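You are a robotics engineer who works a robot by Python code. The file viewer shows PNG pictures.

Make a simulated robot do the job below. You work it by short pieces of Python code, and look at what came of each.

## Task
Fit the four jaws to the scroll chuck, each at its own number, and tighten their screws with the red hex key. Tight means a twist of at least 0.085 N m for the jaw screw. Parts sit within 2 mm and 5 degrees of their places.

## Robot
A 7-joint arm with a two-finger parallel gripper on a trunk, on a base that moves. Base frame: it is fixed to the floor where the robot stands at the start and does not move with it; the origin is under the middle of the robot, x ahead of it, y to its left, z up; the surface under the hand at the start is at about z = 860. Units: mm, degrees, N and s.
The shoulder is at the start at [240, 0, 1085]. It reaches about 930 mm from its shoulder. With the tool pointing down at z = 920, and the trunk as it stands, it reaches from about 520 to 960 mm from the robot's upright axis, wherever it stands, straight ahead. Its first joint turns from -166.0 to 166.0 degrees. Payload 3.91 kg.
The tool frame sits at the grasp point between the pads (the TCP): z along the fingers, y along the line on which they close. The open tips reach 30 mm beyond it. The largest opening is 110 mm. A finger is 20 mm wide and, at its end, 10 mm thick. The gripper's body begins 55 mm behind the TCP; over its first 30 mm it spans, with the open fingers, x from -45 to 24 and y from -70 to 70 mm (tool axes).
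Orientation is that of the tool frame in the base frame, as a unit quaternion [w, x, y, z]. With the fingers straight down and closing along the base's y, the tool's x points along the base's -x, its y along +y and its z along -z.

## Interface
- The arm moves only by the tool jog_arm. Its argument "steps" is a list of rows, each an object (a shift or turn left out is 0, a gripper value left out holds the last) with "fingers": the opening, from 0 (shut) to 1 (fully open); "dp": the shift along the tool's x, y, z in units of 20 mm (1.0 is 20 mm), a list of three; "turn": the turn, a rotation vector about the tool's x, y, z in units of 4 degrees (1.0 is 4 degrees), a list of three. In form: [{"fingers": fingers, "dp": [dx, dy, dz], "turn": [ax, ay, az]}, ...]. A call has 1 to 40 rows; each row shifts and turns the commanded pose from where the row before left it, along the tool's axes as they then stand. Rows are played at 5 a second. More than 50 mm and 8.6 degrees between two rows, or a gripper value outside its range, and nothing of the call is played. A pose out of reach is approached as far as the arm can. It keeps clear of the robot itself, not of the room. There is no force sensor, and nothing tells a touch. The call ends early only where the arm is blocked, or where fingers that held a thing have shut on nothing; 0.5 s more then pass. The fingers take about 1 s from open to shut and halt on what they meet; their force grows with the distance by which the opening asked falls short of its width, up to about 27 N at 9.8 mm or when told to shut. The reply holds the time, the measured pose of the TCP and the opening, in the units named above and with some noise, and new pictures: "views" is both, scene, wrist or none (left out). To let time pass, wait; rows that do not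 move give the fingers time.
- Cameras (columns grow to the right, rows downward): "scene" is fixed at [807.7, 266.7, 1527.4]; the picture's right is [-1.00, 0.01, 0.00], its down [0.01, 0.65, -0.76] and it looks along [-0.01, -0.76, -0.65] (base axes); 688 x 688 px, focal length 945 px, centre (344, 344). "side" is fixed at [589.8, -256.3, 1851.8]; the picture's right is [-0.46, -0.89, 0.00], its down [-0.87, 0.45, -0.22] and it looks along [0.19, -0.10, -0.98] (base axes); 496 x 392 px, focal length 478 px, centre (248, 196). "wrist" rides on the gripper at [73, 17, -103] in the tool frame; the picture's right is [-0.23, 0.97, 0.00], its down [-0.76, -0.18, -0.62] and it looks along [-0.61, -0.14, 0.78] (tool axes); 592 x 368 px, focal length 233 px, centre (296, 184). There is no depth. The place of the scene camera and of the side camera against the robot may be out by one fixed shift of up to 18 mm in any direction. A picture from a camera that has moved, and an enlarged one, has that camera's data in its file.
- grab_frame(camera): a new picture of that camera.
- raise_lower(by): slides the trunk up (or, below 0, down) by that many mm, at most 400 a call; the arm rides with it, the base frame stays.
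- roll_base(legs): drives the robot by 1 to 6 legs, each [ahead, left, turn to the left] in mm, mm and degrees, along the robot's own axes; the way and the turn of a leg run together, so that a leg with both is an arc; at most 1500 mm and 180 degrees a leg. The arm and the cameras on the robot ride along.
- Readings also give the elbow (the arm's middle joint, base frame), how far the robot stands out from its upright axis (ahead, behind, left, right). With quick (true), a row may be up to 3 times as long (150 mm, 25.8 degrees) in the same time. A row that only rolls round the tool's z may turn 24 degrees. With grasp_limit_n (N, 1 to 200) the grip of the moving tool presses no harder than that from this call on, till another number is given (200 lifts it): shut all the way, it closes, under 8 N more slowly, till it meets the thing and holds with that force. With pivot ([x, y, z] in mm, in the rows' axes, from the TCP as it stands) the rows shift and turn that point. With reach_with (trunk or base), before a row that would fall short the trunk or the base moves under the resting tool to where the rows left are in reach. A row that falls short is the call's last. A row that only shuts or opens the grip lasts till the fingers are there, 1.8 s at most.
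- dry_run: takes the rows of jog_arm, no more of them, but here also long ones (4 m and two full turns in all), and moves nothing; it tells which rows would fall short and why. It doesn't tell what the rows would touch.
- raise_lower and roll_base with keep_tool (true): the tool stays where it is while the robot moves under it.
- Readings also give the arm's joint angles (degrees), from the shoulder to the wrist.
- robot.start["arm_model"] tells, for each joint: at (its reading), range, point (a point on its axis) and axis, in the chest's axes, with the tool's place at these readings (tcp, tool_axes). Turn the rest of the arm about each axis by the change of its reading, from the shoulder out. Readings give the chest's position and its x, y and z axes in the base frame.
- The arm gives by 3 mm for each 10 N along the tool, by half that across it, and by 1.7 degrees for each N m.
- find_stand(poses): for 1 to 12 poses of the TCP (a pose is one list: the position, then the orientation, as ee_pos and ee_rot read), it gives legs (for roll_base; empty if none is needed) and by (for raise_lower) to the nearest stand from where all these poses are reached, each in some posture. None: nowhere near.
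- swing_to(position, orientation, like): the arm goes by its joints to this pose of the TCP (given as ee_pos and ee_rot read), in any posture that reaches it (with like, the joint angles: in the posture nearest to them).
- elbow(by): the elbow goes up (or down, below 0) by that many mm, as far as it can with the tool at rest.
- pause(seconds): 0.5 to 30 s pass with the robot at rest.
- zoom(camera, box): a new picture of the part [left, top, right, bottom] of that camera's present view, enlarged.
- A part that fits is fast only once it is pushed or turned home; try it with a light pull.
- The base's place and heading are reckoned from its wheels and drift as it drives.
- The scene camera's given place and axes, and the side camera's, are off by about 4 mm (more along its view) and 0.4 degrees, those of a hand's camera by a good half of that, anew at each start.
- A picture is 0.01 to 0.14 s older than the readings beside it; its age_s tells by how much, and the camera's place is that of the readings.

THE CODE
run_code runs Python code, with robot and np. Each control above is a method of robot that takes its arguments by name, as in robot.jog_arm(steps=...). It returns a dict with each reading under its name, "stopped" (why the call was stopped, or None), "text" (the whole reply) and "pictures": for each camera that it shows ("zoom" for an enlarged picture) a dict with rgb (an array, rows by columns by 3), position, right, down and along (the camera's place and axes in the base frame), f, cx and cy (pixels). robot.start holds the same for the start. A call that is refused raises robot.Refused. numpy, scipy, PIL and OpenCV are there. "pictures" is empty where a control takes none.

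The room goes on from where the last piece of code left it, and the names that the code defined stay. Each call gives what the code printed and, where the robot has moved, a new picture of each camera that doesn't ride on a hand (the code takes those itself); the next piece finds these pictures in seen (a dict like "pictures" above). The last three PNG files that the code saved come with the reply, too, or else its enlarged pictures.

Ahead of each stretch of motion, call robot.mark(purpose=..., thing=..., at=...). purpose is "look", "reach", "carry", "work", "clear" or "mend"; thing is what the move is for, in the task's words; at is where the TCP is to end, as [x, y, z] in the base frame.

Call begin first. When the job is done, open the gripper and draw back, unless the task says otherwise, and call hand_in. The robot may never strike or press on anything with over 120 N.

Request:
begin()

```text
The code runs in /workdir/runs/start0.
time: 0.0
ee_pos: [374.4, -395.4, 1142.2]
ee_rot: [0.0, 0.0, 1.0, 0.0]
opening: 110.2
joint angles: [9.7, 117.9, 69.2, 105.5, 57.1, 100.2, 56.6]
elbow: [541.6, -86.1, 1266.5]
trunk travel left (down, up): [-600.0, 82.0]
robot x, y, heading: [1.7, 1.6, 0.1]
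stands out: [620.0, 340.0, 340.0, 464.0]
chest position: [140.5, -0.1, 1086.9]
chest axes: [[1.0, 0.0, 0.0], [0.0, 1.0, 0.0], [0.0, 0.0, 1.0]]
at 0 s; pictures: scene, side
```

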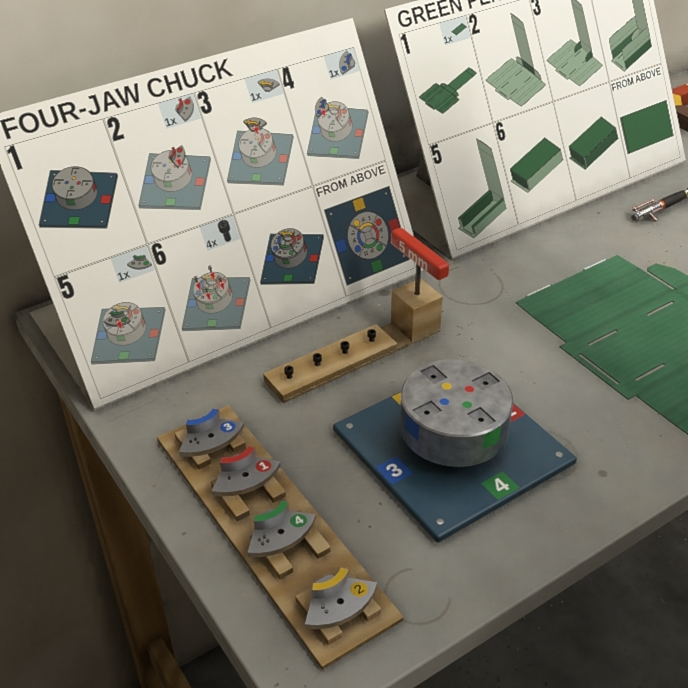

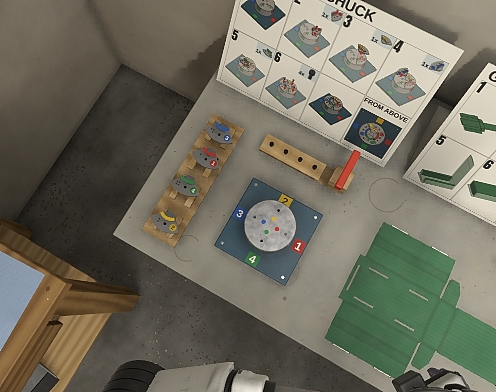

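```python
from PIL import Image
import json
print({k:v for k,v in robot.start.items() if k not in('pictures',)})
def save(p,name):
    Image.fromarray(np.asarray(p['rgb']).astype(np.uint8)).save(name)
def Z(cam,box,name):
    r=robot.zoom(camera=cam,box=box); p=r['pictures']['zoom']; save(p,name); return p
a=Z('scene',[0,80,230,310],'a.png')
b=Z('scene',[200,30,430,260],'b.png')
c=Z('scene',[60,190,290,420],'c.png')
print({k:(v if k!='rgb' else v.shape) for k,v in a.items()})
```

```text
{'stopped': None, 'text': 'time: 0.0\nee_pos: [374.4, -395.4, 1142.2]\nee_rot: [0.0, 0.0, 1.0, 0.0]\nopening: 110.2\njoint angles: [9.7, 117.9, 69.2, 105.5, 57.1, 100.2, 56.6]\nelbow: [541.6, -86.1, 1266.5]\ntrunk travel left (down, up): [-600.0, 82.0]\nrobot x, y, heading: [1.7, 1.6, 0.1]\nstands out: [620.0, 340.0, 340.0, 464.0]\nchest position: [140.5, -0.1, 1086.9]\nchest axes: [[1.0, 0.0, 0.0], [0.0, 1.0, 0.0], [0.0, 0.0, 1.0]]', 'time': 0.0, 'ee_pos': [374.4, -395.4, 1142.2], 'ee_rot': [0.0, 0.0, 1.0, 0.0], 'opening': 110.2, 'joint angles': [9.7, 117.9, 69.2, 105.5, 57.1, 100.2, 56.6], 'elbow': [541.6, -86.1, 1266.5], 'trunk travel left (down, up)': [-600.0, 82.0], 'robot x, y, heading': [1.7, 1.6, 0.1], 'stands out': [620.0, 340.0, 340.0, 464.0], 'chest position': [140.5, -0.1, 1086.9], 'chest axes': [[1.0, 0.0, 0.0], [0.0, 1.0, 0.0], [0.0, 0.0, 1.0]], 'arm_model': {'at': [9.74, 117.86, 69.21, 105.48, 57.12, 100.21, 56.57], 'range': [[-164.0, 164.0], [-66.0, 124.0], [-147.0, 147.0], [2.0, 147.0], [-164.0, 164.0], [-115.0, 115.0], [-172.0, 172.0]], 'point': [[100.0, 0.0, 100.0], [100.0, 0.0, 0.0], [194.1, -16.2, 50.5], [402.3, -85.4, 179.3], [366.4, -193.4, 218.6], [233.6, -394.4, 262.1], [233.6, -394.4, 192.1]], 'axis': [[0.0, 0.0, -1.0], [-0.1692, -0.9856, 0.0], [0.8713, -0.1496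, 0.4673], [0.3705, -0.4238, -0.8265], [-0.5426, -0.821, 0.1777], [0.8342, -0.5514, -0.0002], [-0.0004, -0.0002, -1.0]], 'slides': [False, False, False, False, False, False, False], 'tcp': [233.5, -394.5, 57.1], 'tool_axes': [[-1.0, 0.0006, 0.0004], [0.0006, 1.0, -0.0002], [-0.0004, -0.0002, -1.0]]}}
{'position': array([ 807.7,  266.7, 1527.4]), 'right': array([-0.9999,  0.0106,  0.    ]), 'down': array([ 0.0069,  0.6463, -0.7631]), 'along': array([-0.0081, -0.763 , -0.6463]), 'f': 2827.2, 'cx': 1029.0, 'cy': 789.7, 'age_s': 0.127, 'rgb': (688, 688, 3)}
at 0 s; pictures: a.png, b.png, c.png
```

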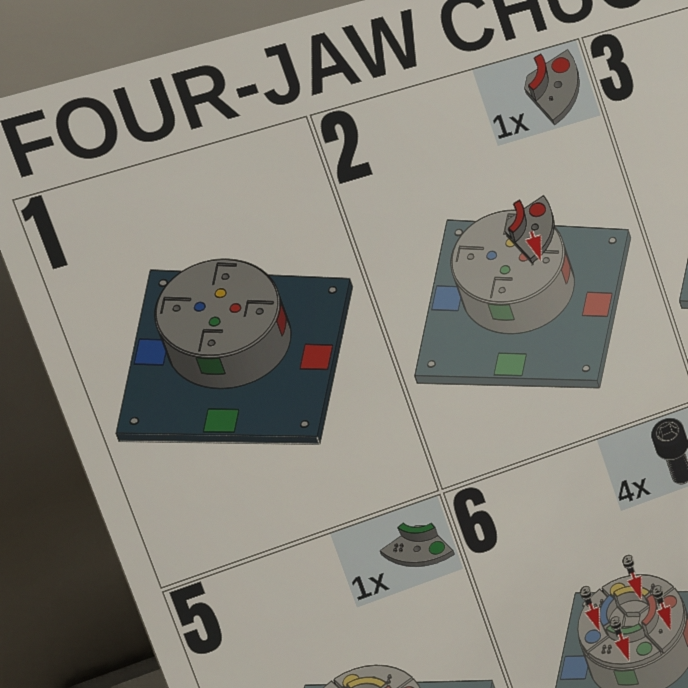

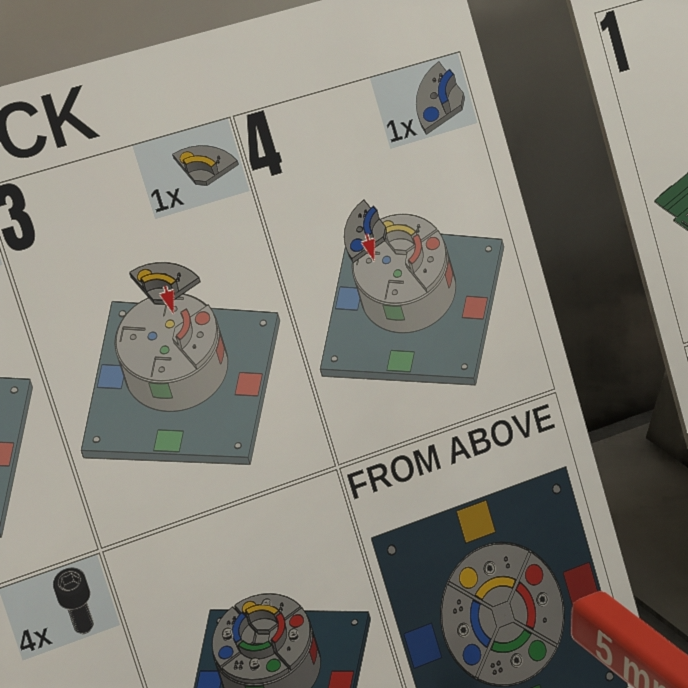

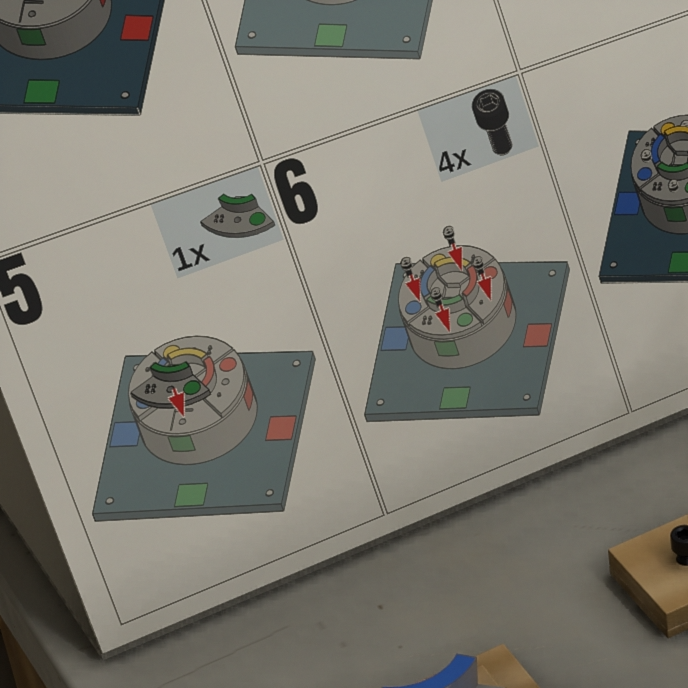

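```python
S_ch=Z('scene',[395,345,520,470],'a.png')
S_j31=Z('scene',[170,395,290,515],'b.png')
S_j4=Z('scene',[230,475,345,590],'c.png')
```

```text
at 0 s; pictures: a.png, b.png, c.png
```

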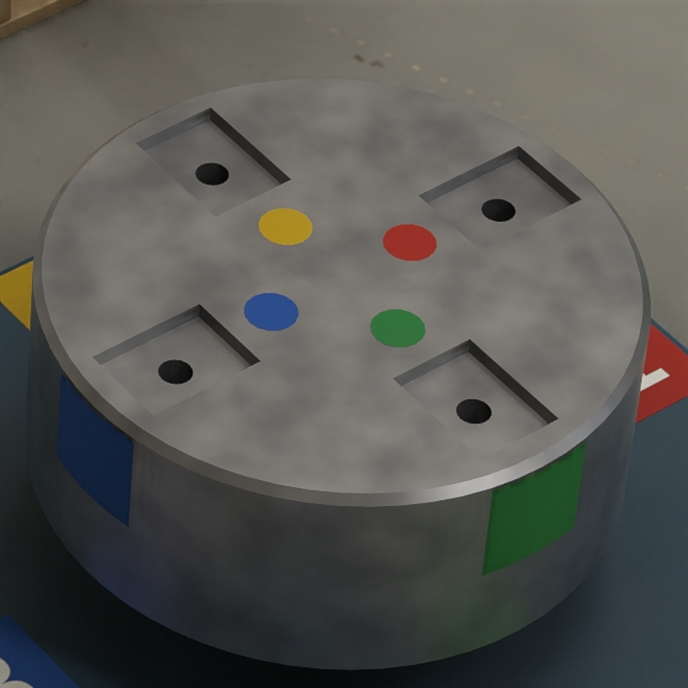

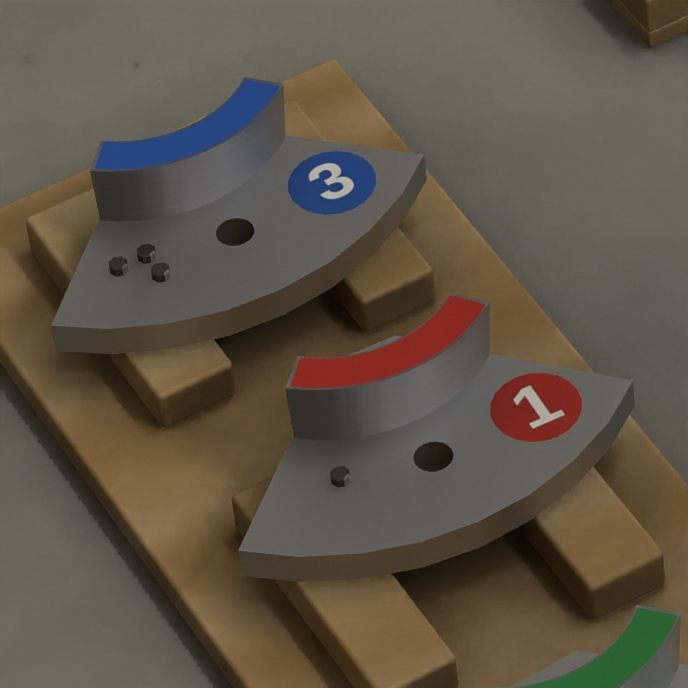

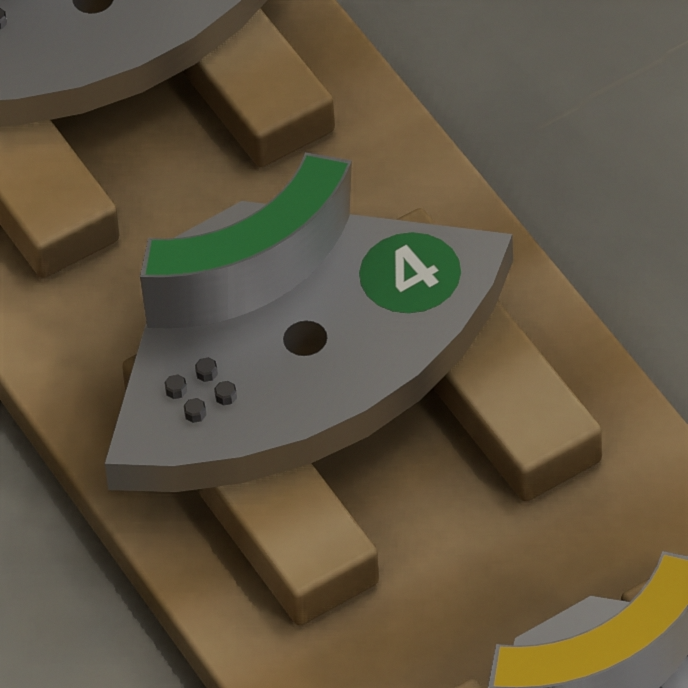

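```python
S_j2=Z('scene',[285,545,400,660],'a.png')
S_sc=Z('scene',[270,300,390,420],'b.png')
S_key=Z('scene',[355,220,485,350],'c.png')
```

```text
at 0 s; pictures: a.png, b.png, c.png
```

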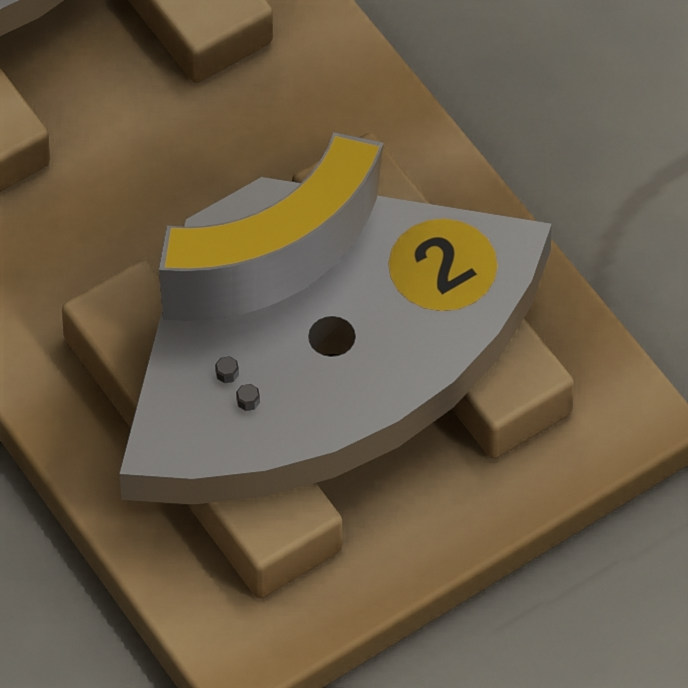

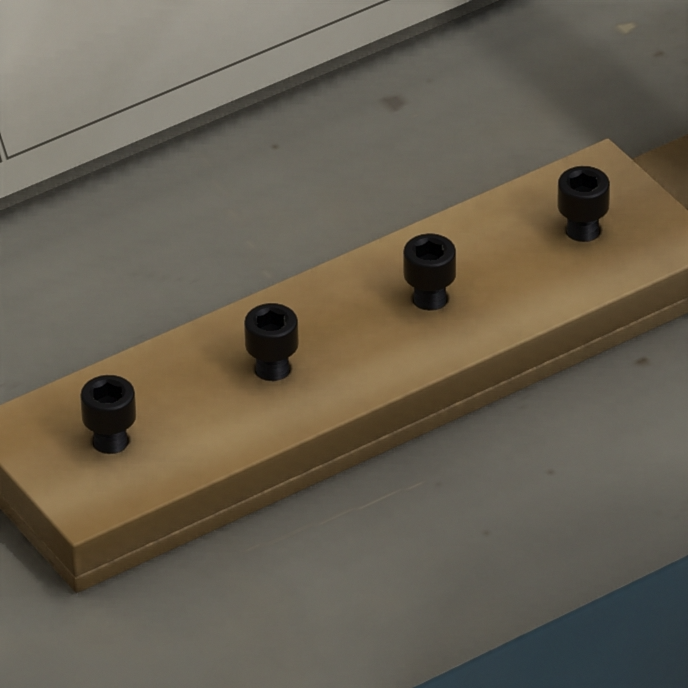

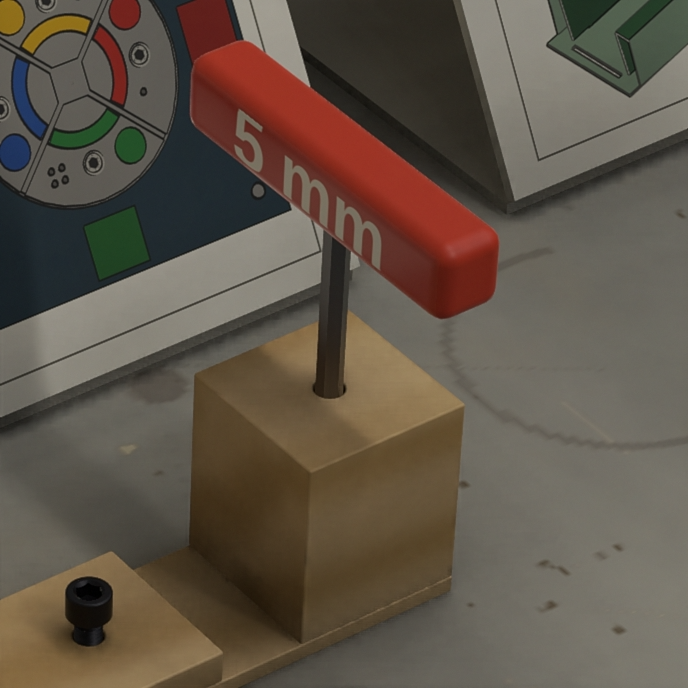

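```python
T_ch=Z('side',[228,192,311,258],'a.png')
T_j31=Z('side',[172,113,255,179],'b.png')
T_j42=Z('side',[135,170,220,238],'c.png')
print(T_ch['rgb'].shape)
```

```text
(392, 496, 3)
at 0 s; pictures: a.png, b.png, c.png
```

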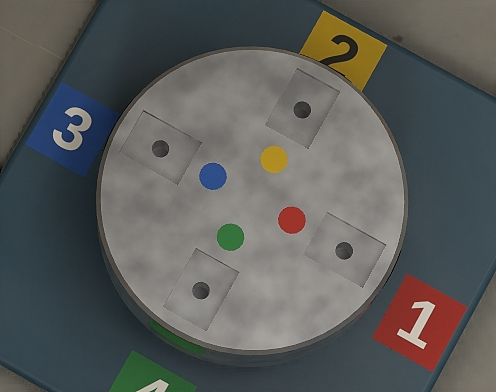

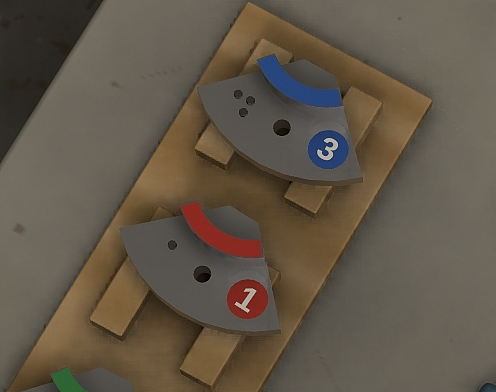

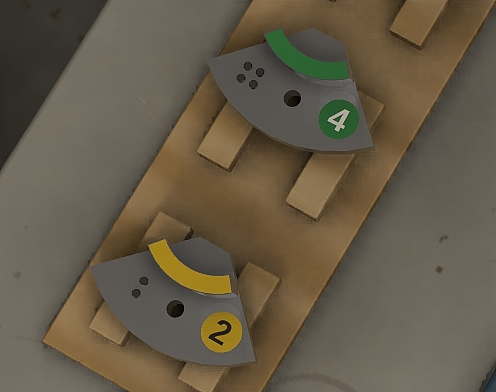

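```python
T_sc=Z('side',[255,122,338,188],'a.png')
T_key=Z('side',[300,138,383,204],'b.png')
r=robot.grab_frame(camera='wrist'); W0=r['pictures']['wrist']; save(W0,'c.png')
print({k:(v if k!='rgb' else v.shape) for k,v in W0.items()})
print({k:(v if k!='rgb' else v.shape) for k,v in T_key.items()})
print(r['text'])
```

```text
{'position': array([ 299.1, -377.4, 1245. ]), 'right': array([2.283e-01, 9.736e-01, 4.000e-04]), 'down': array([ 0.7616, -0.1788,  0.623 ]), 'along': array([ 0.6066, -0.142 , -0.7822]), 'f': 232.9, 'cx': 296.0, 'cy': 184.0, 'age_s': 0.035, 'rgb': (368, 592, 3)}
{'position': array([ 589.8, -256.3, 1851.8]), 'right': array([-0.4612, -0.8873,  0.    ]), 'down': array([-0.8661,  0.4502, -0.2173]), 'along': array([ 0.1928, -0.1002, -0.9761]), 'f': 2840.2, 'cx': -307.3, 'cy': 344.5, 'age_s': 0.092, 'rgb': (392, 496, 3)}
taken
at 0 s; pictures: a.png, b.png, c.png
```

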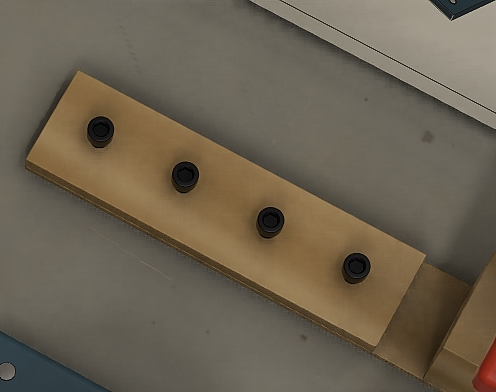

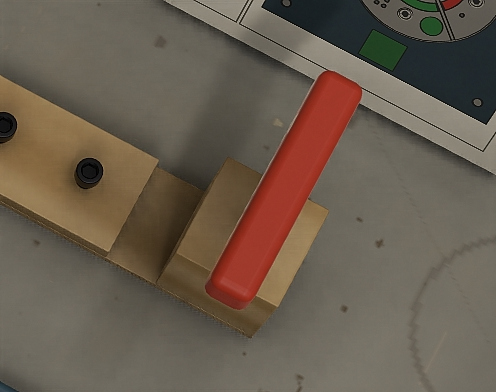

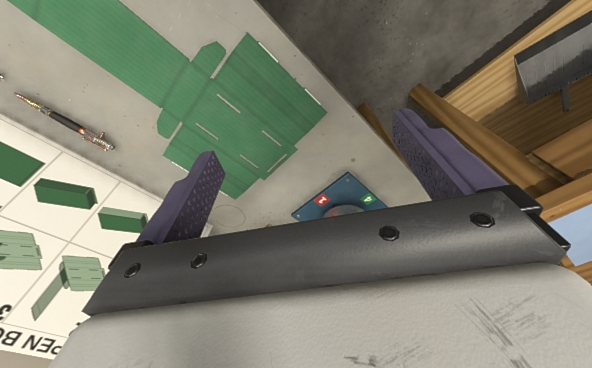

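```python
import cv2
from scipy.spatial.transform import Rotation as R
from scipy.optimize import least_squares
np.set_printoptions(precision=2,suppress=True)
def ray(p,uv):
    d=np.array(p['along'])+np.array(p['right'])*(uv[0]-p['cx'])/p['f']+np.array(p['down'])*(uv[1]-p['cy'])/p['f']
    return np.array(p['position'],float),d/np.linalg.norm(d)
def proj(p,X):
    d=np.asarray(X,float)-p['position']; z=d@p['along']
    return np.stack([p['cx']+p['f']*(d@p['right'])/z,p['cy']+p['f']*(d@p['down'])/z],-1)
def onz(p,uv,z):
    o,d=ray(p,uv); return o+d*(z-o[2])/d[2]
def tri(*obs):
    A=np.zeros((3,3));b=np.zeros(3);rs=[]
    for p,uv in obs:
        o,d=ray(p,uv);M=np.eye(3)-np.outer(d,d);A+=M;b+=M@o;rs.append((o,M))
    X=np.linalg.solve(A,b)
    return X,[round(float(np.linalg.norm(M@(X-o))),2) for o,M in rs]
F={
'h1':((S_ch,(498,210)),(T_ch,(344,250.5))),
'h2':((S_ch,(212,174)),(T_ch,(302,109.5))),
'h3':((S_ch,(175.5,371.5)),(T_ch,(160.5,148.5))),
'h4':((S_ch,(473.5,411)),(T_ch,(201,290.5))),
'd1':((S_ch,(410,242)),(T_ch,(291.5,219.5))),
'd2':((S_ch,(285.5,226.5)),(T_ch,(274,159.5))),
'd3':((S_ch,(271,311.5)),(T_ch,(213,176))),
'd4':((S_ch,(397.5,328)),(T_ch,(230.5,237))),
'j3h':((S_j31,(235,231.5)),(T_j31,(282,127.5))),
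'j1h':((S_j31,(433.5,456.5)),(T_j31,(202,273.5))),
'j4h':((S_j4,(305,338)),(T_j42,(292.5,98))),
'j2h':((S_j2,(332,336)),(T_j42,(175.5,308.5))),
'j3L':((S_j31,(53,326)),(T_j31,(197,86))),
'j3R':((S_j31,(424,155)),(T_j31,(363,178))),
'j1L':((S_j31,(239,551)),(T_j31,(120,228))),
'j1R':((S_j31,(633,381)),(T_j31,(281,330))),
'j4L':((S_j4,(107,463)),(T_j42,(208,58))),
'j4R':((S_j4,(513,234)),(T_j42,(374,146))),
'j2L':((S_j2,(121,473)),(T_j42,(91,264))),
'j2R':((S_j2,(551,224)),(T_j42,(256,361))),
'j2ribLo':((S_j2,(161,270)),(T_j42,(148,245))),
'j2ribRo':((S_j2,(383,143)),(T_j42,(231,294))),
'j2ribLi':((S_j2,(167,226)),(T_j42,(164,238))),
'j2ribRi':((S_j2,(335,133)),(T_j42,(230,276))),
's1':((S_sc,(108,392)),(T_sc,(100,129))),
's2':((S_sc,(271,320)),(T_sc,(185.5,174))),
's3':((S_sc,(430,250)),(T_sc,(271,219.5))),
's4':((S_sc,(584,182)),(T_sc,(357,265.5))),
'srackFL':((S_sc,(76,545)),(T_sc,(26,160))),
'srackBR':((S_sc,(609,139)),(T_sc,(425,255))),
'blkFL':((S_key,(311,473)),(T_key,(178,256))),
'blkFR':((S_key,(464,405)),(T_key,(277,307))),
'blkBL':((S_key,(195,375)),(T_key,(229,158))),
'keyF':((S_key,(468,238)),(T_key,(232,290))),
'keyB':((S_key,(222,52)),(T_key,(343,80))),
}
P={}
for k,o in F.items():
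    P[k],e=tri(*o); print(k,P[k],e)
```

```text
h1 [ 669.91 -380.38  930.67] [0.92, 0.92]
h2 [ 717.51 -390.47  930.23] [0.95, 0.95]
h3 [ 727.48 -342.97  929.81] [1.03, 1.03]
h4 [ 679.84 -332.86  930.23] [0.98, 0.98]
d1 [ 686.39 -369.61  933.53] [1.04, 1.04]
d2 [ 706.68 -374.    933.15] [0.92, 0.92]
d3 [ 711.02 -353.7   932.93] [0.99, 0.99]
d4 [ 690.61 -349.33  933.14] [0.96, 0.96]
j3h [ 928.29 -363.22  881.85] [1.11, 1.11]
j1h [ 892.21 -313.24  882.01] [1.32, 1.32]
j4h [ 857.51 -248.19  881.86] [1.36, 1.36]
j2h [ 807.18 -177.59  882.15] [1.46, 1.46]
j3L [ 956.39 -343.07  881.13] [1.54, 1.54]
j3R [ 898.   -380.41  882.06] [0.88, 0.88]
j1L [ 921.29 -294.85  880.96] [1.27, 1.27]
j1R [ 860.93 -328.85  882.05] [1.0, 1.0]
j4L [ 884.92 -227.37  880.97] [1.81, 1.81]
j4R [ 827.89 -266.48  882.3 ] [1.3, 1.3]
j2L [ 835.38 -157.54  881.42] [1.89, 1.89]
j2R [ 777.11 -194.88  882.4 ] [1.31, 1.31]
j2ribLo [ 829.63 -179.72  894.19] [1.28, 1.28]
j2ribRo [ 799.9  -198.27  896.18] [1.24, 1.24]
j2ribLi [ 828.95 -185.88  895.33] [1.34, 1.34]
j2ribRi [ 806.22 -200.71  895.1 ] [1.1, 1.1]
s1 [ 857.02 -451.72  887.3 ] [0.88, 0.88]
s2 [ 828.25 -470.76  887.38] [0.81, 0.81]
s3 [ 799.39 -489.47  887.8 ] [0.81, 0.81]
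s4 [ 770.58 -508.1   888.25] [0.75, 0.75]
srackFL [ 862.23 -424.97  875.35] [0.94, 0.94]
srackBR [ 764.8  -534.4   877.16] [0.83, 0.83]
blkFL [ 726.2  -513.61  913.47] [0.08, 0.08]
blkFR [ 694.53 -534.06  914.76] [0.58, 0.58]
blkBL [ 747.97 -546.18  913.55] [0.44, 0.44]
keyF [ 699.74 -506.37  975.46] [0.08, 0.08]
keyB [ 743.38 -573.23  973.89] [0.61, 0.61]
at 0 s; pictures: none, as the robot has not moved
```

```python
S0=robot.start['pictures']['scene'];T0=robot.start['pictures']['side']
th=np.radians(33);U=np.array([np.cos(th),np.sin(th),0]);V=np.array([-np.sin(th),np.cos(th),0])
def uv(X): return np.array([X@U,X@V,X[2]])
for n,p,q,z in [('edge1',S0,(400,668),862),('edge2',S0,(688,508),862),('corner',T0,(113,236),862),('edge3',T0,(370,390),862),
  ('other top corner',T0,(65,280),860),('other foot',T0,(138,298),0),('other2',T0,(0,250),860),('other3',T0,(0,385),860),('card bl',T0,(217,80),862),('card br',T0,(384,166),862)]:
    X=onz(p,q,z);print(n,X,uv(X))
print(tri((S0,(353,19)),(T0,(464,50))))
print(tri((S0,(440,521)),(T0,(224,247))),tri((S0,(559,455)),(T0,(282,278))))
def Rdown(psi):
    a=np.radians(psi);x=np.array([np.cos(a),np.sin(a),0]);z=np.array([0,0,-1.]);return np.stack([x,np.cross(z,x),z],1)
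def quat(M):
    q=R.from_matrix(M).as_quat();return [float(q[3]),float(q[0]),float(q[1]),float(q[2])]
def qmat(q): return R.from_quat([q[1],q[2],q[3],q[0]]).as_matrix()
poses=[[935,-373,912]+quat(Rdown(213)),[814,-188,912]+quat(Rdown(213)),[857,-452,908]+quat(Rdown(213)),[721,-540,985]+quat(Rdown(303)),[721,-540,1060]+quat(Rdown(303)),[699,-362,970]+quat(Rdown(213)),[935,-373,1020]+quat(Rdown(213))]
print(robot.find_stand(poses=poses)['text'])
Z('side',[0,196,248,392],'a.png')
Z('wrist',[296,0,592,184],'b.png')
```

```text
edge1 [ 760.08 -129.65  862.  ] [ 566.84 -522.7   862.  ]
edge2 [ 490.82 -286.14  862.  ] [ 255.79 -507.3   862.  ]
corner [839.23 -69.2  862.  ] [ 666.15 -515.11  862.  ]
edge3 [ 332.9  -390.16  862.  ] [  66.69 -508.52  862.  ]
other top corner [802.15  55.08 860.  ] [ 702.74 -390.68  860.  ]
other foot [796.54 105.81   0.  ] [ 725.66 -345.09    0.  ]
other2 [921.03 150.87 860.  ] [ 854.61 -375.1   860.  ]
other3 [673.55 246.05 860.  ] [ 698.89 -160.49  860.  ]
card bl [1053.72 -419.11  862.  ] [ 655.46 -925.39  862.  ]
card br [ 709.06 -647.91  862.  ] [ 241.8  -929.56  862.  ]
(array([ 787.58, -765.6 , 1125.53]), [0.91, 0.91])
(array([ 714.38, -264.87,  871.09]), [3.44, 3.44]) (array([ 600.47, -339.  ,  876.55]), [0.42, 0.42])
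legs: [[225.0, -75.0, 0.0]]
by: 0.0
at 0 s; pictures: scene, side, a.png, b.png
```

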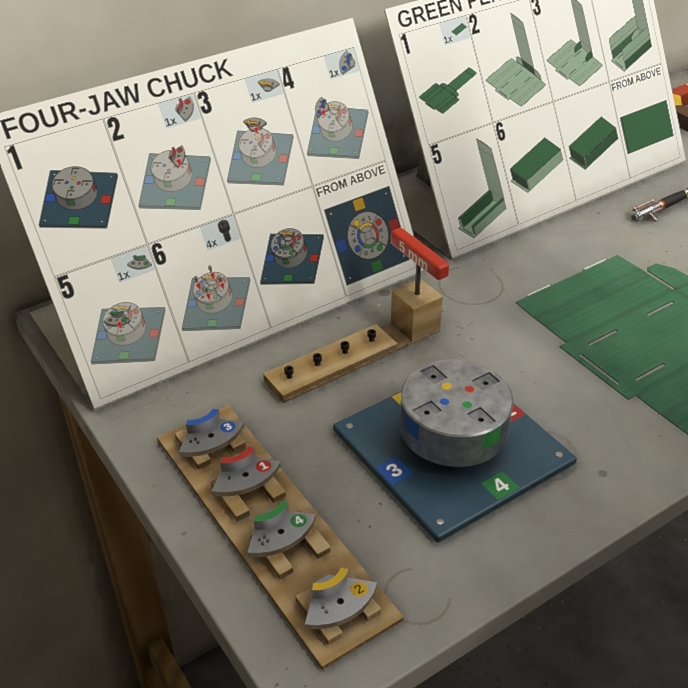

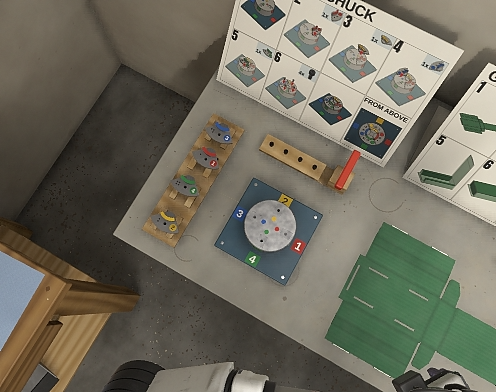

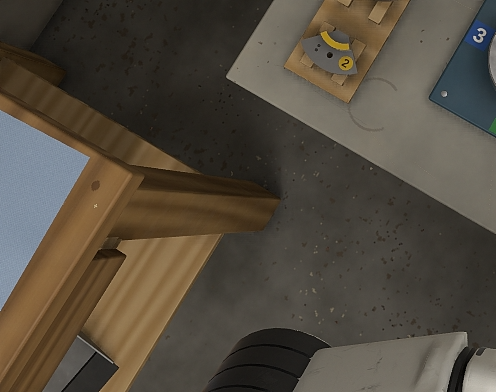

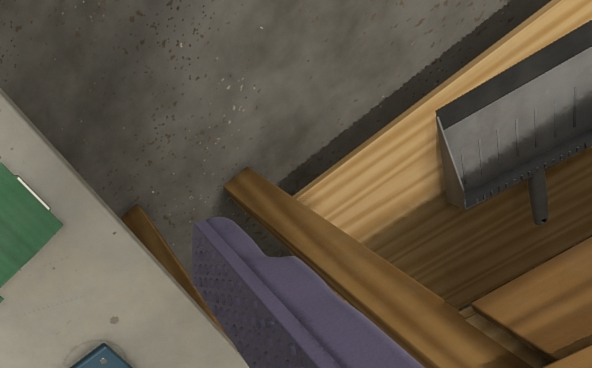

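```python
import time
robot.mark(purpose='reach',thing='jaw 1',at=[374,-395,1142])
a=np.radians(15);d=np.array([[np.cos(a),-np.sin(a)],[np.sin(a),np.cos(a)]])@np.array([110,-52])/0.9886
r=robot.roll_base(legs=[[float(d[0]),float(d[1]),-30]],keep_tool=True)
print(r['text'],r['stopped'])
last=r
print({k:(v if k!='rgb' else v.shape) for k,v in r['pictures']['scene'].items()})
```

```text
time: 4.9
ee_pos: [368.2, -396.2, 1141.1]
ee_rot: [0.001, 0.007, 1.0, -0.001]
opening: 110.2
joint angles: [-31.9, 110.4, 44.2, 133.8, 42.7, 104.1, 33.5]
elbow: [641.9, -191.1, 1235.7]
trunk travel left (down, up): [-600.0, 82.0]
robot x, y, heading: [108.8, -51.1, -30.5]
stands out: [610.0, 340.0, 340.0, 340.0]
chest position: [229.1, -121.9, 1085.9]
chest axes: [[0.861, -0.5087, 0.0001], [0.5087, 0.861, 0.0001], [-0.0001, -0.0001, 1.0]] None
{'position': array([ 807.8,  266.7, 1527.4]), 'right': array([-1.  ,  0.01,  0.  ]), 'down': array([ 0.01,  0.65, -0.76]), 'along': array([-0.01, -0.76, -0.65]), 'f': 945.1, 'cx': 344.0, 'cy': 344.0, 'age_s': 0.113, 'rgb': (688, 688, 3)}
at 5 s; pictures: scene, side
```

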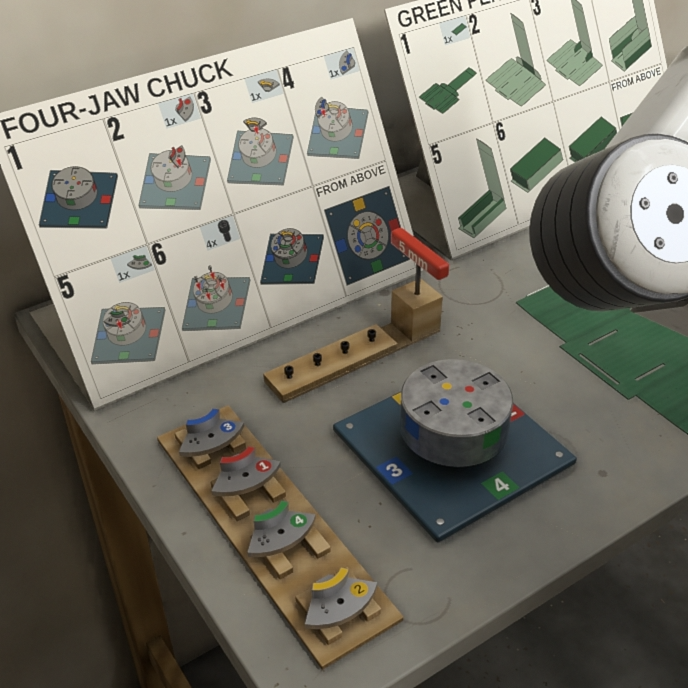

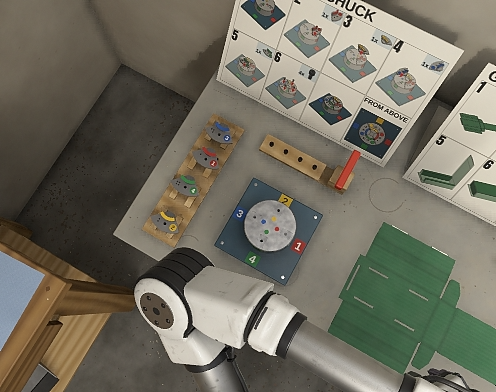

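```python
ps=[]
for i in range(8):
    r=robot.grab_frame(camera='wrist');p=r['pictures']['wrist'];ps.append(np.r_[p['position'],p['right']*100,p['down']*100,p['along']*100])
print([k for k in r]);print(np.array(ps))
def rows_to(p0,M0,wps,fingers=None):
    rows=[];p=np.array(p0,float);M=M0.copy()
    for i,(q,N) in enumerate(wps):
        row={'dp':[float(x) for x in M.T@(np.array(q)-p)/20],'turn':[float(x) for x in R.from_matrix(M.T@N).as_rotvec(degrees=True)/4]}
        if fingers is not None:
            f=fingers[i] if hasattr(fingers,'__len__') else fingers
            if f is not None: row['fingers']=float(f)
        rows.append(row);p=np.array(q,float);M=N
    return rows
p0=np.array(last['ee_pos']);M0=qmat(last['ee_rot'])
wps=[([690,-362,1030],Rdown(200)),([899,-323,960],Rdown(209)),([899,-323,912],Rdown(209)),([680,-375,1000],Rdown(303)),([814,-188,912],Rdown(213)),([760,-300,1000],Rdown(303)),([711,-380,965],Rdown(393)),([935,-373,912],Rdown(393)),([720,-350,965],Rdown(303)),([721,-540,1060],Rdown(303))]
print(robot.dry_run(steps=rows_to(p0,M0,wps))['text'])
```

```text
['stopped', 'text', 'taken', 'pictures']
[[ 294.9  -376.8  1244.6    24.15   97.04   -0.25   75.7   -18.68   62.62
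    60.72  -15.32  -77.97]
 [ 294.9  -376.8  1244.6    24.15   97.04   -0.25   75.7   -18.68   62.62
    60.72  -15.32  -77.97]
 [ 294.9  -376.8  1244.6    24.15   97.04   -0.25   75.7   -18.68   62.62
    60.72  -15.32  -77.97]
 [ 294.9  -376.8  1244.6    24.15   97.04   -0.25   75.7   -18.68   62.62
    60.72  -15.32  -77.97]
 [ 294.9  -376.8  1244.6    24.15   97.04   -0.25   75.7   -18.68   62.62
    60.72  -15.32  -77.97]
 [ 294.9  -376.8  1244.6    24.15   97.04   -0.25   75.7   -18.68   62.62
    60.72  -15.32  -77.97]
 [ 294.9  -376.8  1244.6    24.15   97.04   -0.25   75.7   -18.68   62.62
    60.72  -15.32  -77.97]
 [ 294.9  -376.8  1244.6    24.15   97.04   -0.25   75.7   -18.68   62.62
    60.72  -15.32  -77.97]]
every row is in reach
at 5 s; pictures: scene, side
```

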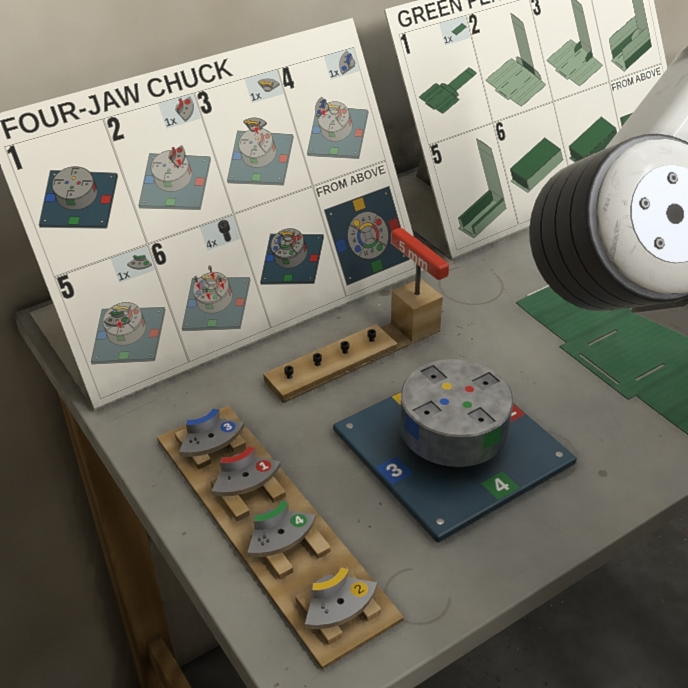

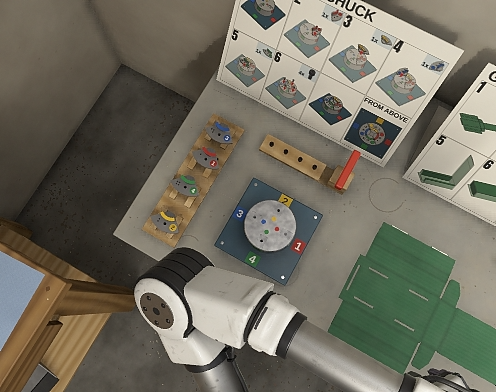

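```python
def yaw_of(M,near=None):
    a=np.degrees(np.arctan2(M[1,0],M[0,0]))
    if near is not None: a+=360*np.round((near-a)/360)
    return a
def tilt_of(M): return np.degrees(M[:2,2])
class C: pass
cmd=C();cmd.p=np.array(last['ee_pos']);cmd.M=qmat(last['ee_rot']);cmd.psi=yaw_of(cmd.M,180)
LOG=[]
def play(wps,fingers=None,show=True,**kw):
    """wps: list of (pos, psi) or (pos, psi, M)"""
    global last
    W=[(np.array(w[0],float),(w[2] if len(w)>2 else Rdown(w[1]))) for w in wps]
    rows=rows_to(cmd.p,cmd.M,W,fingers)
    r=robot.jog_arm(steps=rows,**kw);last=r
    cmd.p,cmd.M=W[-1];cmd.psi=wps[-1][1]
    M=qmat(r['ee_rot']);LOG.append((r['time'],cmd.p.copy(),cmd.psi,r['ee_pos'],r['ee_rot'],r['opening'],r['joint angles']))
    if show or r['stopped']:
        print('t',r['time'],'cmd',cmd.p,round(cmd.psi,2),'meas',np.array(r['ee_pos']),round(yaw_of(M,cmd.psi),2),'err',np.array(r['ee_pos'])-cmd.p,'tilt',tilt_of(M),'open',r['opening'],'q',r['joint angles'],'stopped',r['stopped'])
    if r['stopped']: print(r['text'])
    return r
def path(vias,vmax=42,wmax=8.0,rad=25,ease=(2,3)):
    """vias: (x,y,z,psi); corners rounded, speed eased at both ends"""
    pts=[np.r_[cmd.p,cmd.psi]]+[np.array(v,float) for v in vias]
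    dense=[pts[0]]
    for i in range(1,len(pts)-1):
        a,b,c=pts[i-1],pts[i],pts[i+1]
        la=max(np.linalg.norm((b-a)[:3]),1e-6);lc=max(np.linalg.norm((c-b)[:3]),1e-6)
        A=b+(a-b)*min(rad/la,.5);B=b+(c-b)*min(rad/lc,.5)
        for t in np.linspace(0,1,15): dense.append((1-t)**2*A+2*t*(1-t)*b+t*t*B)
    dense.append(pts[-1]);D=np.array(dense);d=np.diff(D,axis=0)
    s=np.r_[0,np.cumsum(np.maximum(np.linalg.norm(d[:,:3],axis=1)/vmax,abs(d[:,3])/wmax)+1e-9)]
    n=1
    while True:
        k=np.arange(n);v=np.minimum(1,np.minimum((k+1)/(ease[0]+1),(n-k)/(ease[1]+1)))**1.3
        if v.sum()>=s[-1]:break
        n+=1
    t=np.cumsum(v)/v.sum()*s[-1]
    Q=np.stack([np.interp(t,s,D[:,j]) for j in range(4)],1)
    return [(q[:3],q[3]) for q in Q]
def wrist(name=None):
    p=robot.grab_frame(camera='wrist')['pictures']['wrist']
    if name: save(p,name)
    return p
robot.mark(purpose='reach',thing='jaw 1',at=[705,-358,1012])
w=path([(705,-358,1012,200)]);print(len(w))
play(w,fingers=0.6)
print(last['text'])
W1=wrist('a.png');R1=last
```

```text
12
t 7.7 cmd [ 705. -358. 1012.] 200.0 meas [ 704.5 -358.7 1014. ] 199.81 err [-0.5 -0.7  2. ] tilt [-0.25  0.07] open 66.3 q [-63.7, 101.4, 76.8, 113.9, 74.0, 97.3, 77.0] stopped None
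time: 7.7
ee_pos: [704.5, -358.7, 1014.0]
ee_rot: [-0.002, -0.172, 0.985, 0.001]
opening: 66.3
joint angles: [-63.7, 101.4, 76.8, 113.9, 74.0, 97.3, 77.0]
elbow: [627.2, -9.4, 1162.8]
joints allow a turn about the tool's z of: [90.0, -250.0]
trunk travel left (down, up): [-600.0, 82.0]
robot x, y, heading: [108.9, -51.1, -30.5]
stands out: [728.0, 340.0, 369.0, 340.0]
chest position: [229.2, -121.9, 1085.6]
chest axes: [[0.8609, -0.5087, 0.0], [0.5087, 0.8609, 0.0], [0.0, 0.0, 1.0]]
at 8 s; pictures: scene, side, a.png
```

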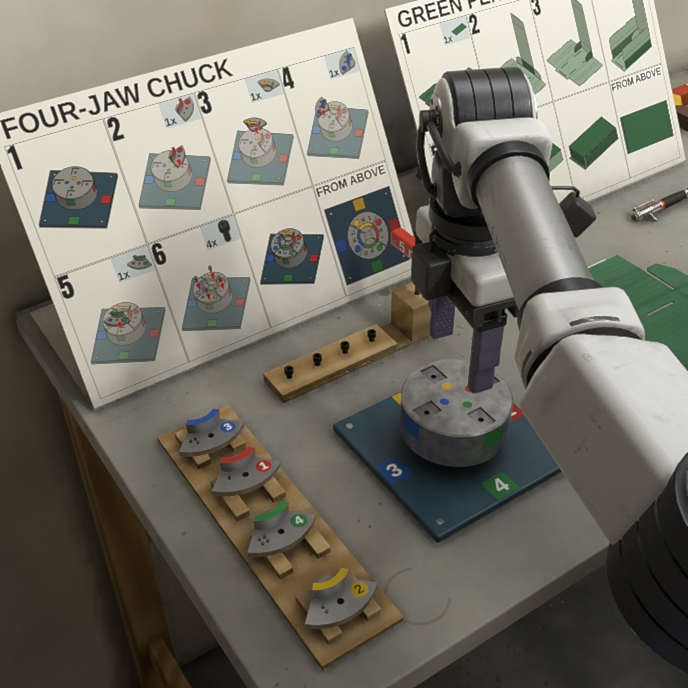

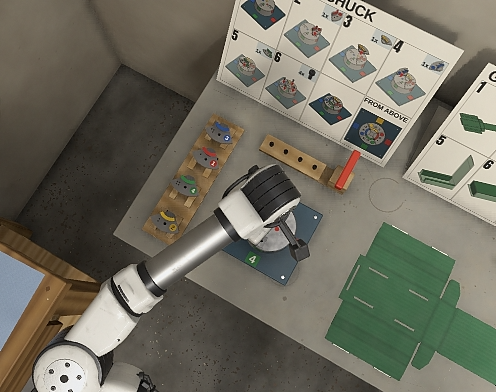

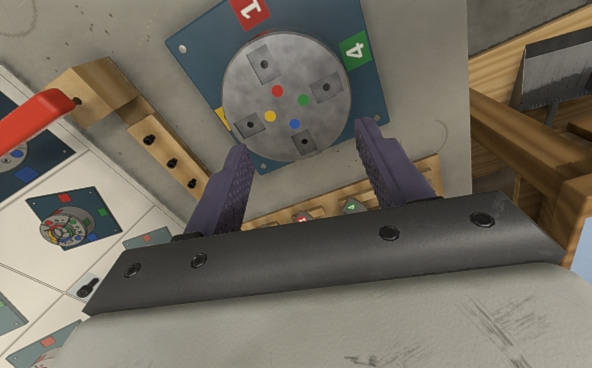

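```python
SZ={'scene':(688,688),'side':(496,392),'wrist':(592,368)}
def zm(cam,box): return robot.zoom(camera=cam,box=[int(b) for b in box])['pictures']['zoom']
def mosaic(cam,box,k=4):
    Wd,H=SZ[cam];tw,thh=int(np.ceil(Wd/k)),int(np.ceil(H/k))
    nx=max(1,int(np.ceil((box[2]-box[0]-2)/(tw-2))));ny=max(1,int(np.ceil((box[3]-box[1]-2)/(thh-2))))
    out=None
    for y in np.linspace(box[1],max(box[1],box[3]-thh),ny).round():
        for x in np.linspace(box[0],max(box[0],box[2]-tw),nx).round():
            x=min(x,Wd-tw);y=min(y,H-thh)
            p=zm(cam,[x,y,x+tw,y+thh])
            if out is None:
                f0={'scene':945.1,'side':478.2,'wrist':232.9}[cam]
                out={q:p[q] for q in('position','right','down','along')};out['f']=f0*k;out['cx']=(Wd/2-box[0])*k;out['cy']=(H/2-box[1])*k
                out['rgb']=np.zeros((int((box[3]-box[1])*k),int((box[2]-box[0])*k),3),np.uint8)
            s=out['f']/p['f']
            A=np.array([[s,0,out['cx']-s*p['cx']+.5*s-.5],[0,s,out['cy']-s*p['cy']+.5*s-.5]])
            sz=out['rgb'].shape[1::-1]
            im=cv2.warpAffine(np.asarray(p['rgb']).astype(np.uint8),A,sz,flags=cv2.INTER_CUBIC,borderMode=cv2.BORDER_REPLICATE)
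            m=cv2.warpAffine(np.ones(p['rgb'].shape[:2],np.uint8),A,sz,flags=cv2.INTER_NEAREST)>0
            out['rgb'][m]=im[m]
    return out
t0=time.time()
W1z=mosaic('wrist',[160,10,410,185],4);save(W1z,'a.png');print(time.time()-t0)
W1k=mosaic('wrist',[0,50,220,200],4);save(W1k,'b.png')
S1f=Z('scene',[405,290,520,405],'c.png')
for p in(W0,W1,W1z): print({k:(v if k!='rgb' else v.shape) for k,v in p.items()})
print({k:v for k,v in zm('wrist',[100,50,248,142]).items() if k!='rgb'},T0['f'])
for k in ['d1','d2','d3','d4']: print(k,proj(W1z,P[k]))
```

```text
2.204149007797241
{'position': array([ 299.1, -377.4, 1245. ]), 'right': array([0.23, 0.97, 0.  ]), 'down': array([ 0.76, -0.18,  0.62]), 'along': array([ 0.61, -0.14, -0.78]), 'f': 232.9, 'cx': 296.0, 'cy': 184.0, 'age_s': 0.035, 'rgb': (368, 592, 3)}
{'position': array([ 628.5, -369.2, 1117.2]), 'right': array([-0.12,  0.99,  0.  ]), 'down': array([0.78, 0.09, 0.62]), 'along': array([ 0.62,  0.07, -0.78]), 'f': 232.9, 'cx': 296.0, 'cy': 184.0, 'age_s': 0.045, 'rgb': (368, 592, 3)}
{'position': array([ 628.5, -369.2, 1117.2]), 'right': array([-0.12,  0.99,  0.  ]), 'down': array([0.78, 0.09, 0.62]), 'along': array([ 0.62,  0.07, -0.78]), 'f': 931.6, 'cx': 544.0, 'cy': 696.0, 'rgb': (700, 1000, 3)}
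{'position': array([ 628.5, -369.2, 1117.2]), 'right': array([-0.12,  0.99,  0.  ]), 'down': array([0.78, 0.09, 0.62]), 'along': array([ 0.62,  0.07, -0.78]), 'f': 931.7, 'cx': 784.0, 'cy': 536.0, 'age_s': 0.045} 478.2
d1 [505.21 337.01]
d2 [474.94 433.82]
d3 [569.66 463.89]
d4 [605.61 370.46]
at 8 s; pictures: a.png, b.png, c.png
```

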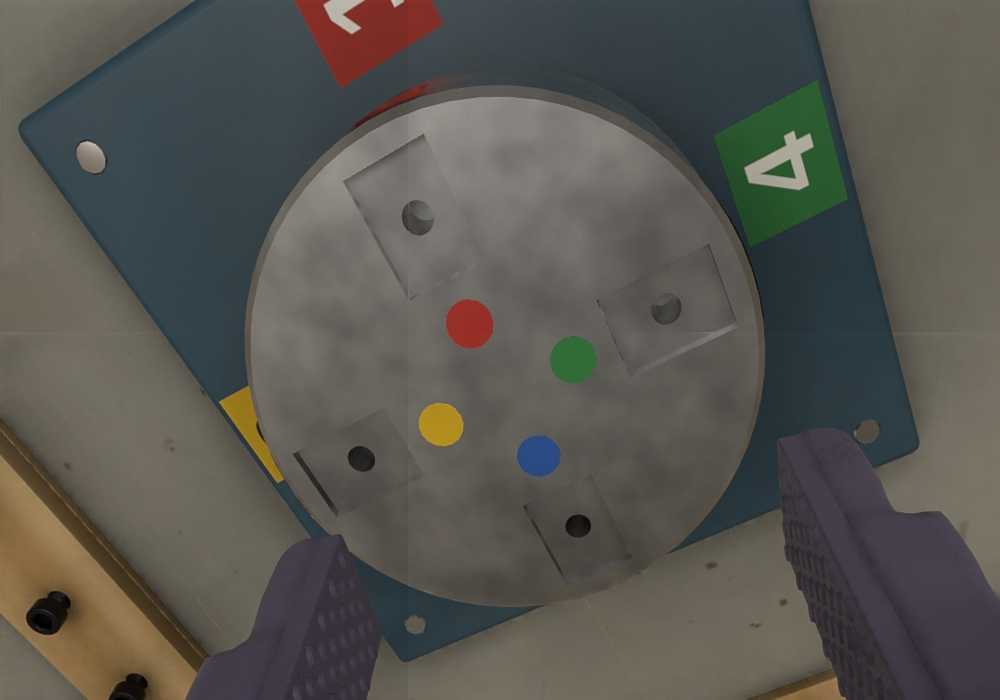

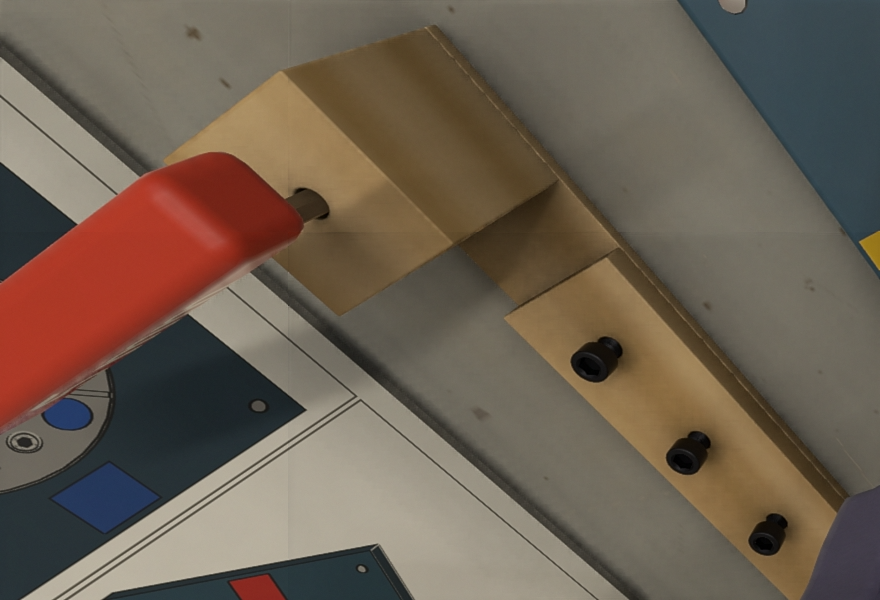

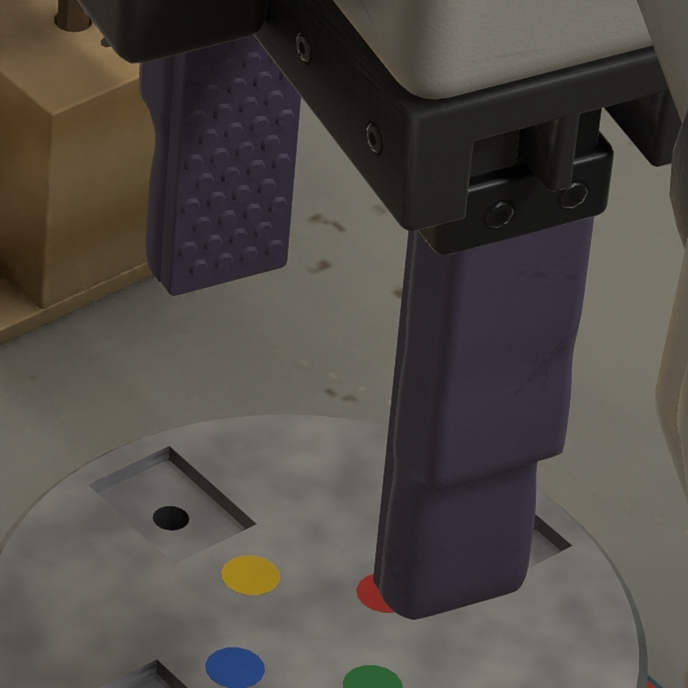

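```python
from scipy.ndimage import map_coordinates,gaussian_filter1d
def samp(p,X):
    q=proj(p,X)-.5;im=np.asarray(p['rgb']).astype(np.float32)
    return np.stack([map_coordinates(im[...,c],[q[...,1],q[...,0]],order=1,mode='nearest') for c in range(3)],-1)
def circ(p,q,r,z,tol=0.3,angs=None,verbose=False):
    c=onz(p,q,z);A=np.radians(np.arange(0,360,5) if angs is None else angs);D=np.stack([np.cos(A),np.sin(A),0*A],1)
    for it in range(3):
        t=r*(1+np.linspace(-1,1,81)*(tol if it==0 else tol*.6))
        I=samp(p,c+D[:,None]*t[None,:,None]);g=np.linalg.norm(gaussian_filter1d(I,3,axis=1,order=1),axis=2)
        E=c[:2]+D[:,:2]*t[g.argmax(1)][:,None]
        s=least_squares(lambda x:np.linalg.norm(E-x[:2],axis=1)-x[2],[c[0],c[1],r],loss='cauchy',f_scale=.06)
        c=np.array([s.x[0],s.x[1],z]);r=s.x[2]
    if verbose: print('   circ',proj(p,c),'r',round(r,2),'mad',round(float(np.median(abs(s.fun))),3))
    return proj(p,c),r
def rect(p,c,half,z,res=10,ang=0):
    n=int(2*half*res);g=(np.arange(n)+.5)/res-half;a=np.radians(ang)
    ex=np.array([np.cos(a),np.sin(a),0]);ey=np.array([-np.sin(a),np.cos(a),0])
    X=np.array([c[0],c[1],z])+g[None,:,None]*ex-g[:,None,None]*ey
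    return samp(p,X).clip(0,255).astype(np.uint8)
OBS=[]  # (cam, picture, feature, pixel, sigma in mm)
for k in F:
    for cam,(p,q) in zip(('scene','side'),F[k]):
        if k[0]=='d': q,r=circ(p,q,4.5,P[k][2]);sg=.05
        elif k[0]=='h': q,r=circ(p,q,2.9,P[k][2]);sg=.07
        elif k[0]=='j' and k[2:]=='h': q,r=circ(p,q,3.1,P[k][2]);sg=.07
        elif k in('s1','s2','s3','s4','srackFL','srackBR','blkFL','blkFR','blkBL'): r=0;sg=.5
        else: continue
        OBS.append((cam,p,k,np.array(q,float),sg));print(k,cam,np.array(q),round(r,2))
for k,q,r in [('d1',(469,323),4.5),('d2',(441,424),4.5),('d3',(538,455),4.5),('d4',(573,359),4.5),('h1',(417,217),2.9),('h2',(361,458),2.9),('h3',(578,525),2.9),('h4',(666,308),2.9)]:
    q,r=circ(W1z,q,r,P[k][2],verbose=True);OBS.append(('wrist',W1z,k,q,.05))
for k,q in [('s4',(590,366)),('s3',(684,459)),('s2',(765,541)),('srackBR',(504,318)),('blkFL',(452,247)),('blkFR',(283,70)),('blkBL',(339,316))]:
    OBS.append(('wrist',W1k,k,np.array(q,float),.5))
```

```text
h1 scene [498.49 210.33] 2.85
h1 side [344.17 250.84] 2.88
h2 scene [212.18 174.06] 2.85
h2 side [302.32 109.91] 2.87
h3 scene [175.59 371.95] 2.85
h3 side [160.51 148.81] 2.85
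h4 scene [473.85 411.45] 2.86
h4 side [200.98 290.57] 2.86
d1 scene [409.84 242.57] 4.49
d1 side [291.82 220.26] 4.47
d2 scene [285.58 226.56] 4.52
d2 side [274.05 159.47] 4.44
d3 scene [271.16 311.85] 4.51
d3 side [212.9  176.39] 4.48
d4 scene [397.71 328.3 ] 4.51
d4 side [230.54 237.24] 4.47
j3h scene [235.14 232.05] 3.15
j3h side [281.98 127.66] 3.15
j1h scene [433.39 456.65] 3.14
j1h side [202.38 274.06] 3.13
j4h scene [305.23 338.3 ] 3.15
j4h side [292.35  98.5 ] 3.14
j2h scene [331.94 336.39] 3.14
j2h side [175.37 308.87] 3.14
s1 scene [108 392] 0
s1 side [100 129] 0
s2 scene [271 320] 0
s2 side [185.5 174. ] 0
s3 scene [430 250] 0
s3 side [271.  219.5] 0
s4 scene [584 182] 0
s4 side [357.  265.5] 0
srackFL scene [ 76 545] 0
srackFL side [ 26 160] 0
srackBR scene [609 139] 0
srackBR side [425 255] 0
blkFL scene [311 473] 0
blkFL side [178 256] 0
blkFR scene [464 405] 0
blkFR side [277 307] 0
blkBL scene [195 375] 0
blkBL side [229 158] 0
   circ [469.68 324.26] r 4.52 mad 0.022
   circ [441.15 424.88] r 4.57 mad 0.038
   circ [538.71 456.34] r 4.54 mad 0.023
   circ [573.14 360.16] r 4.54 mad 0.038
   circ [417.89 218.02] r 2.91 mad 0.023
   circ [361.45 459.12] r 2.9 mad 0.026
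   circ [578.24 526.18] r 2.9 mad 0.025
   circ [666.35 309.16] r 2.92 mad 0.028
at 8 s; pictures: none, as the robot has not moved
```

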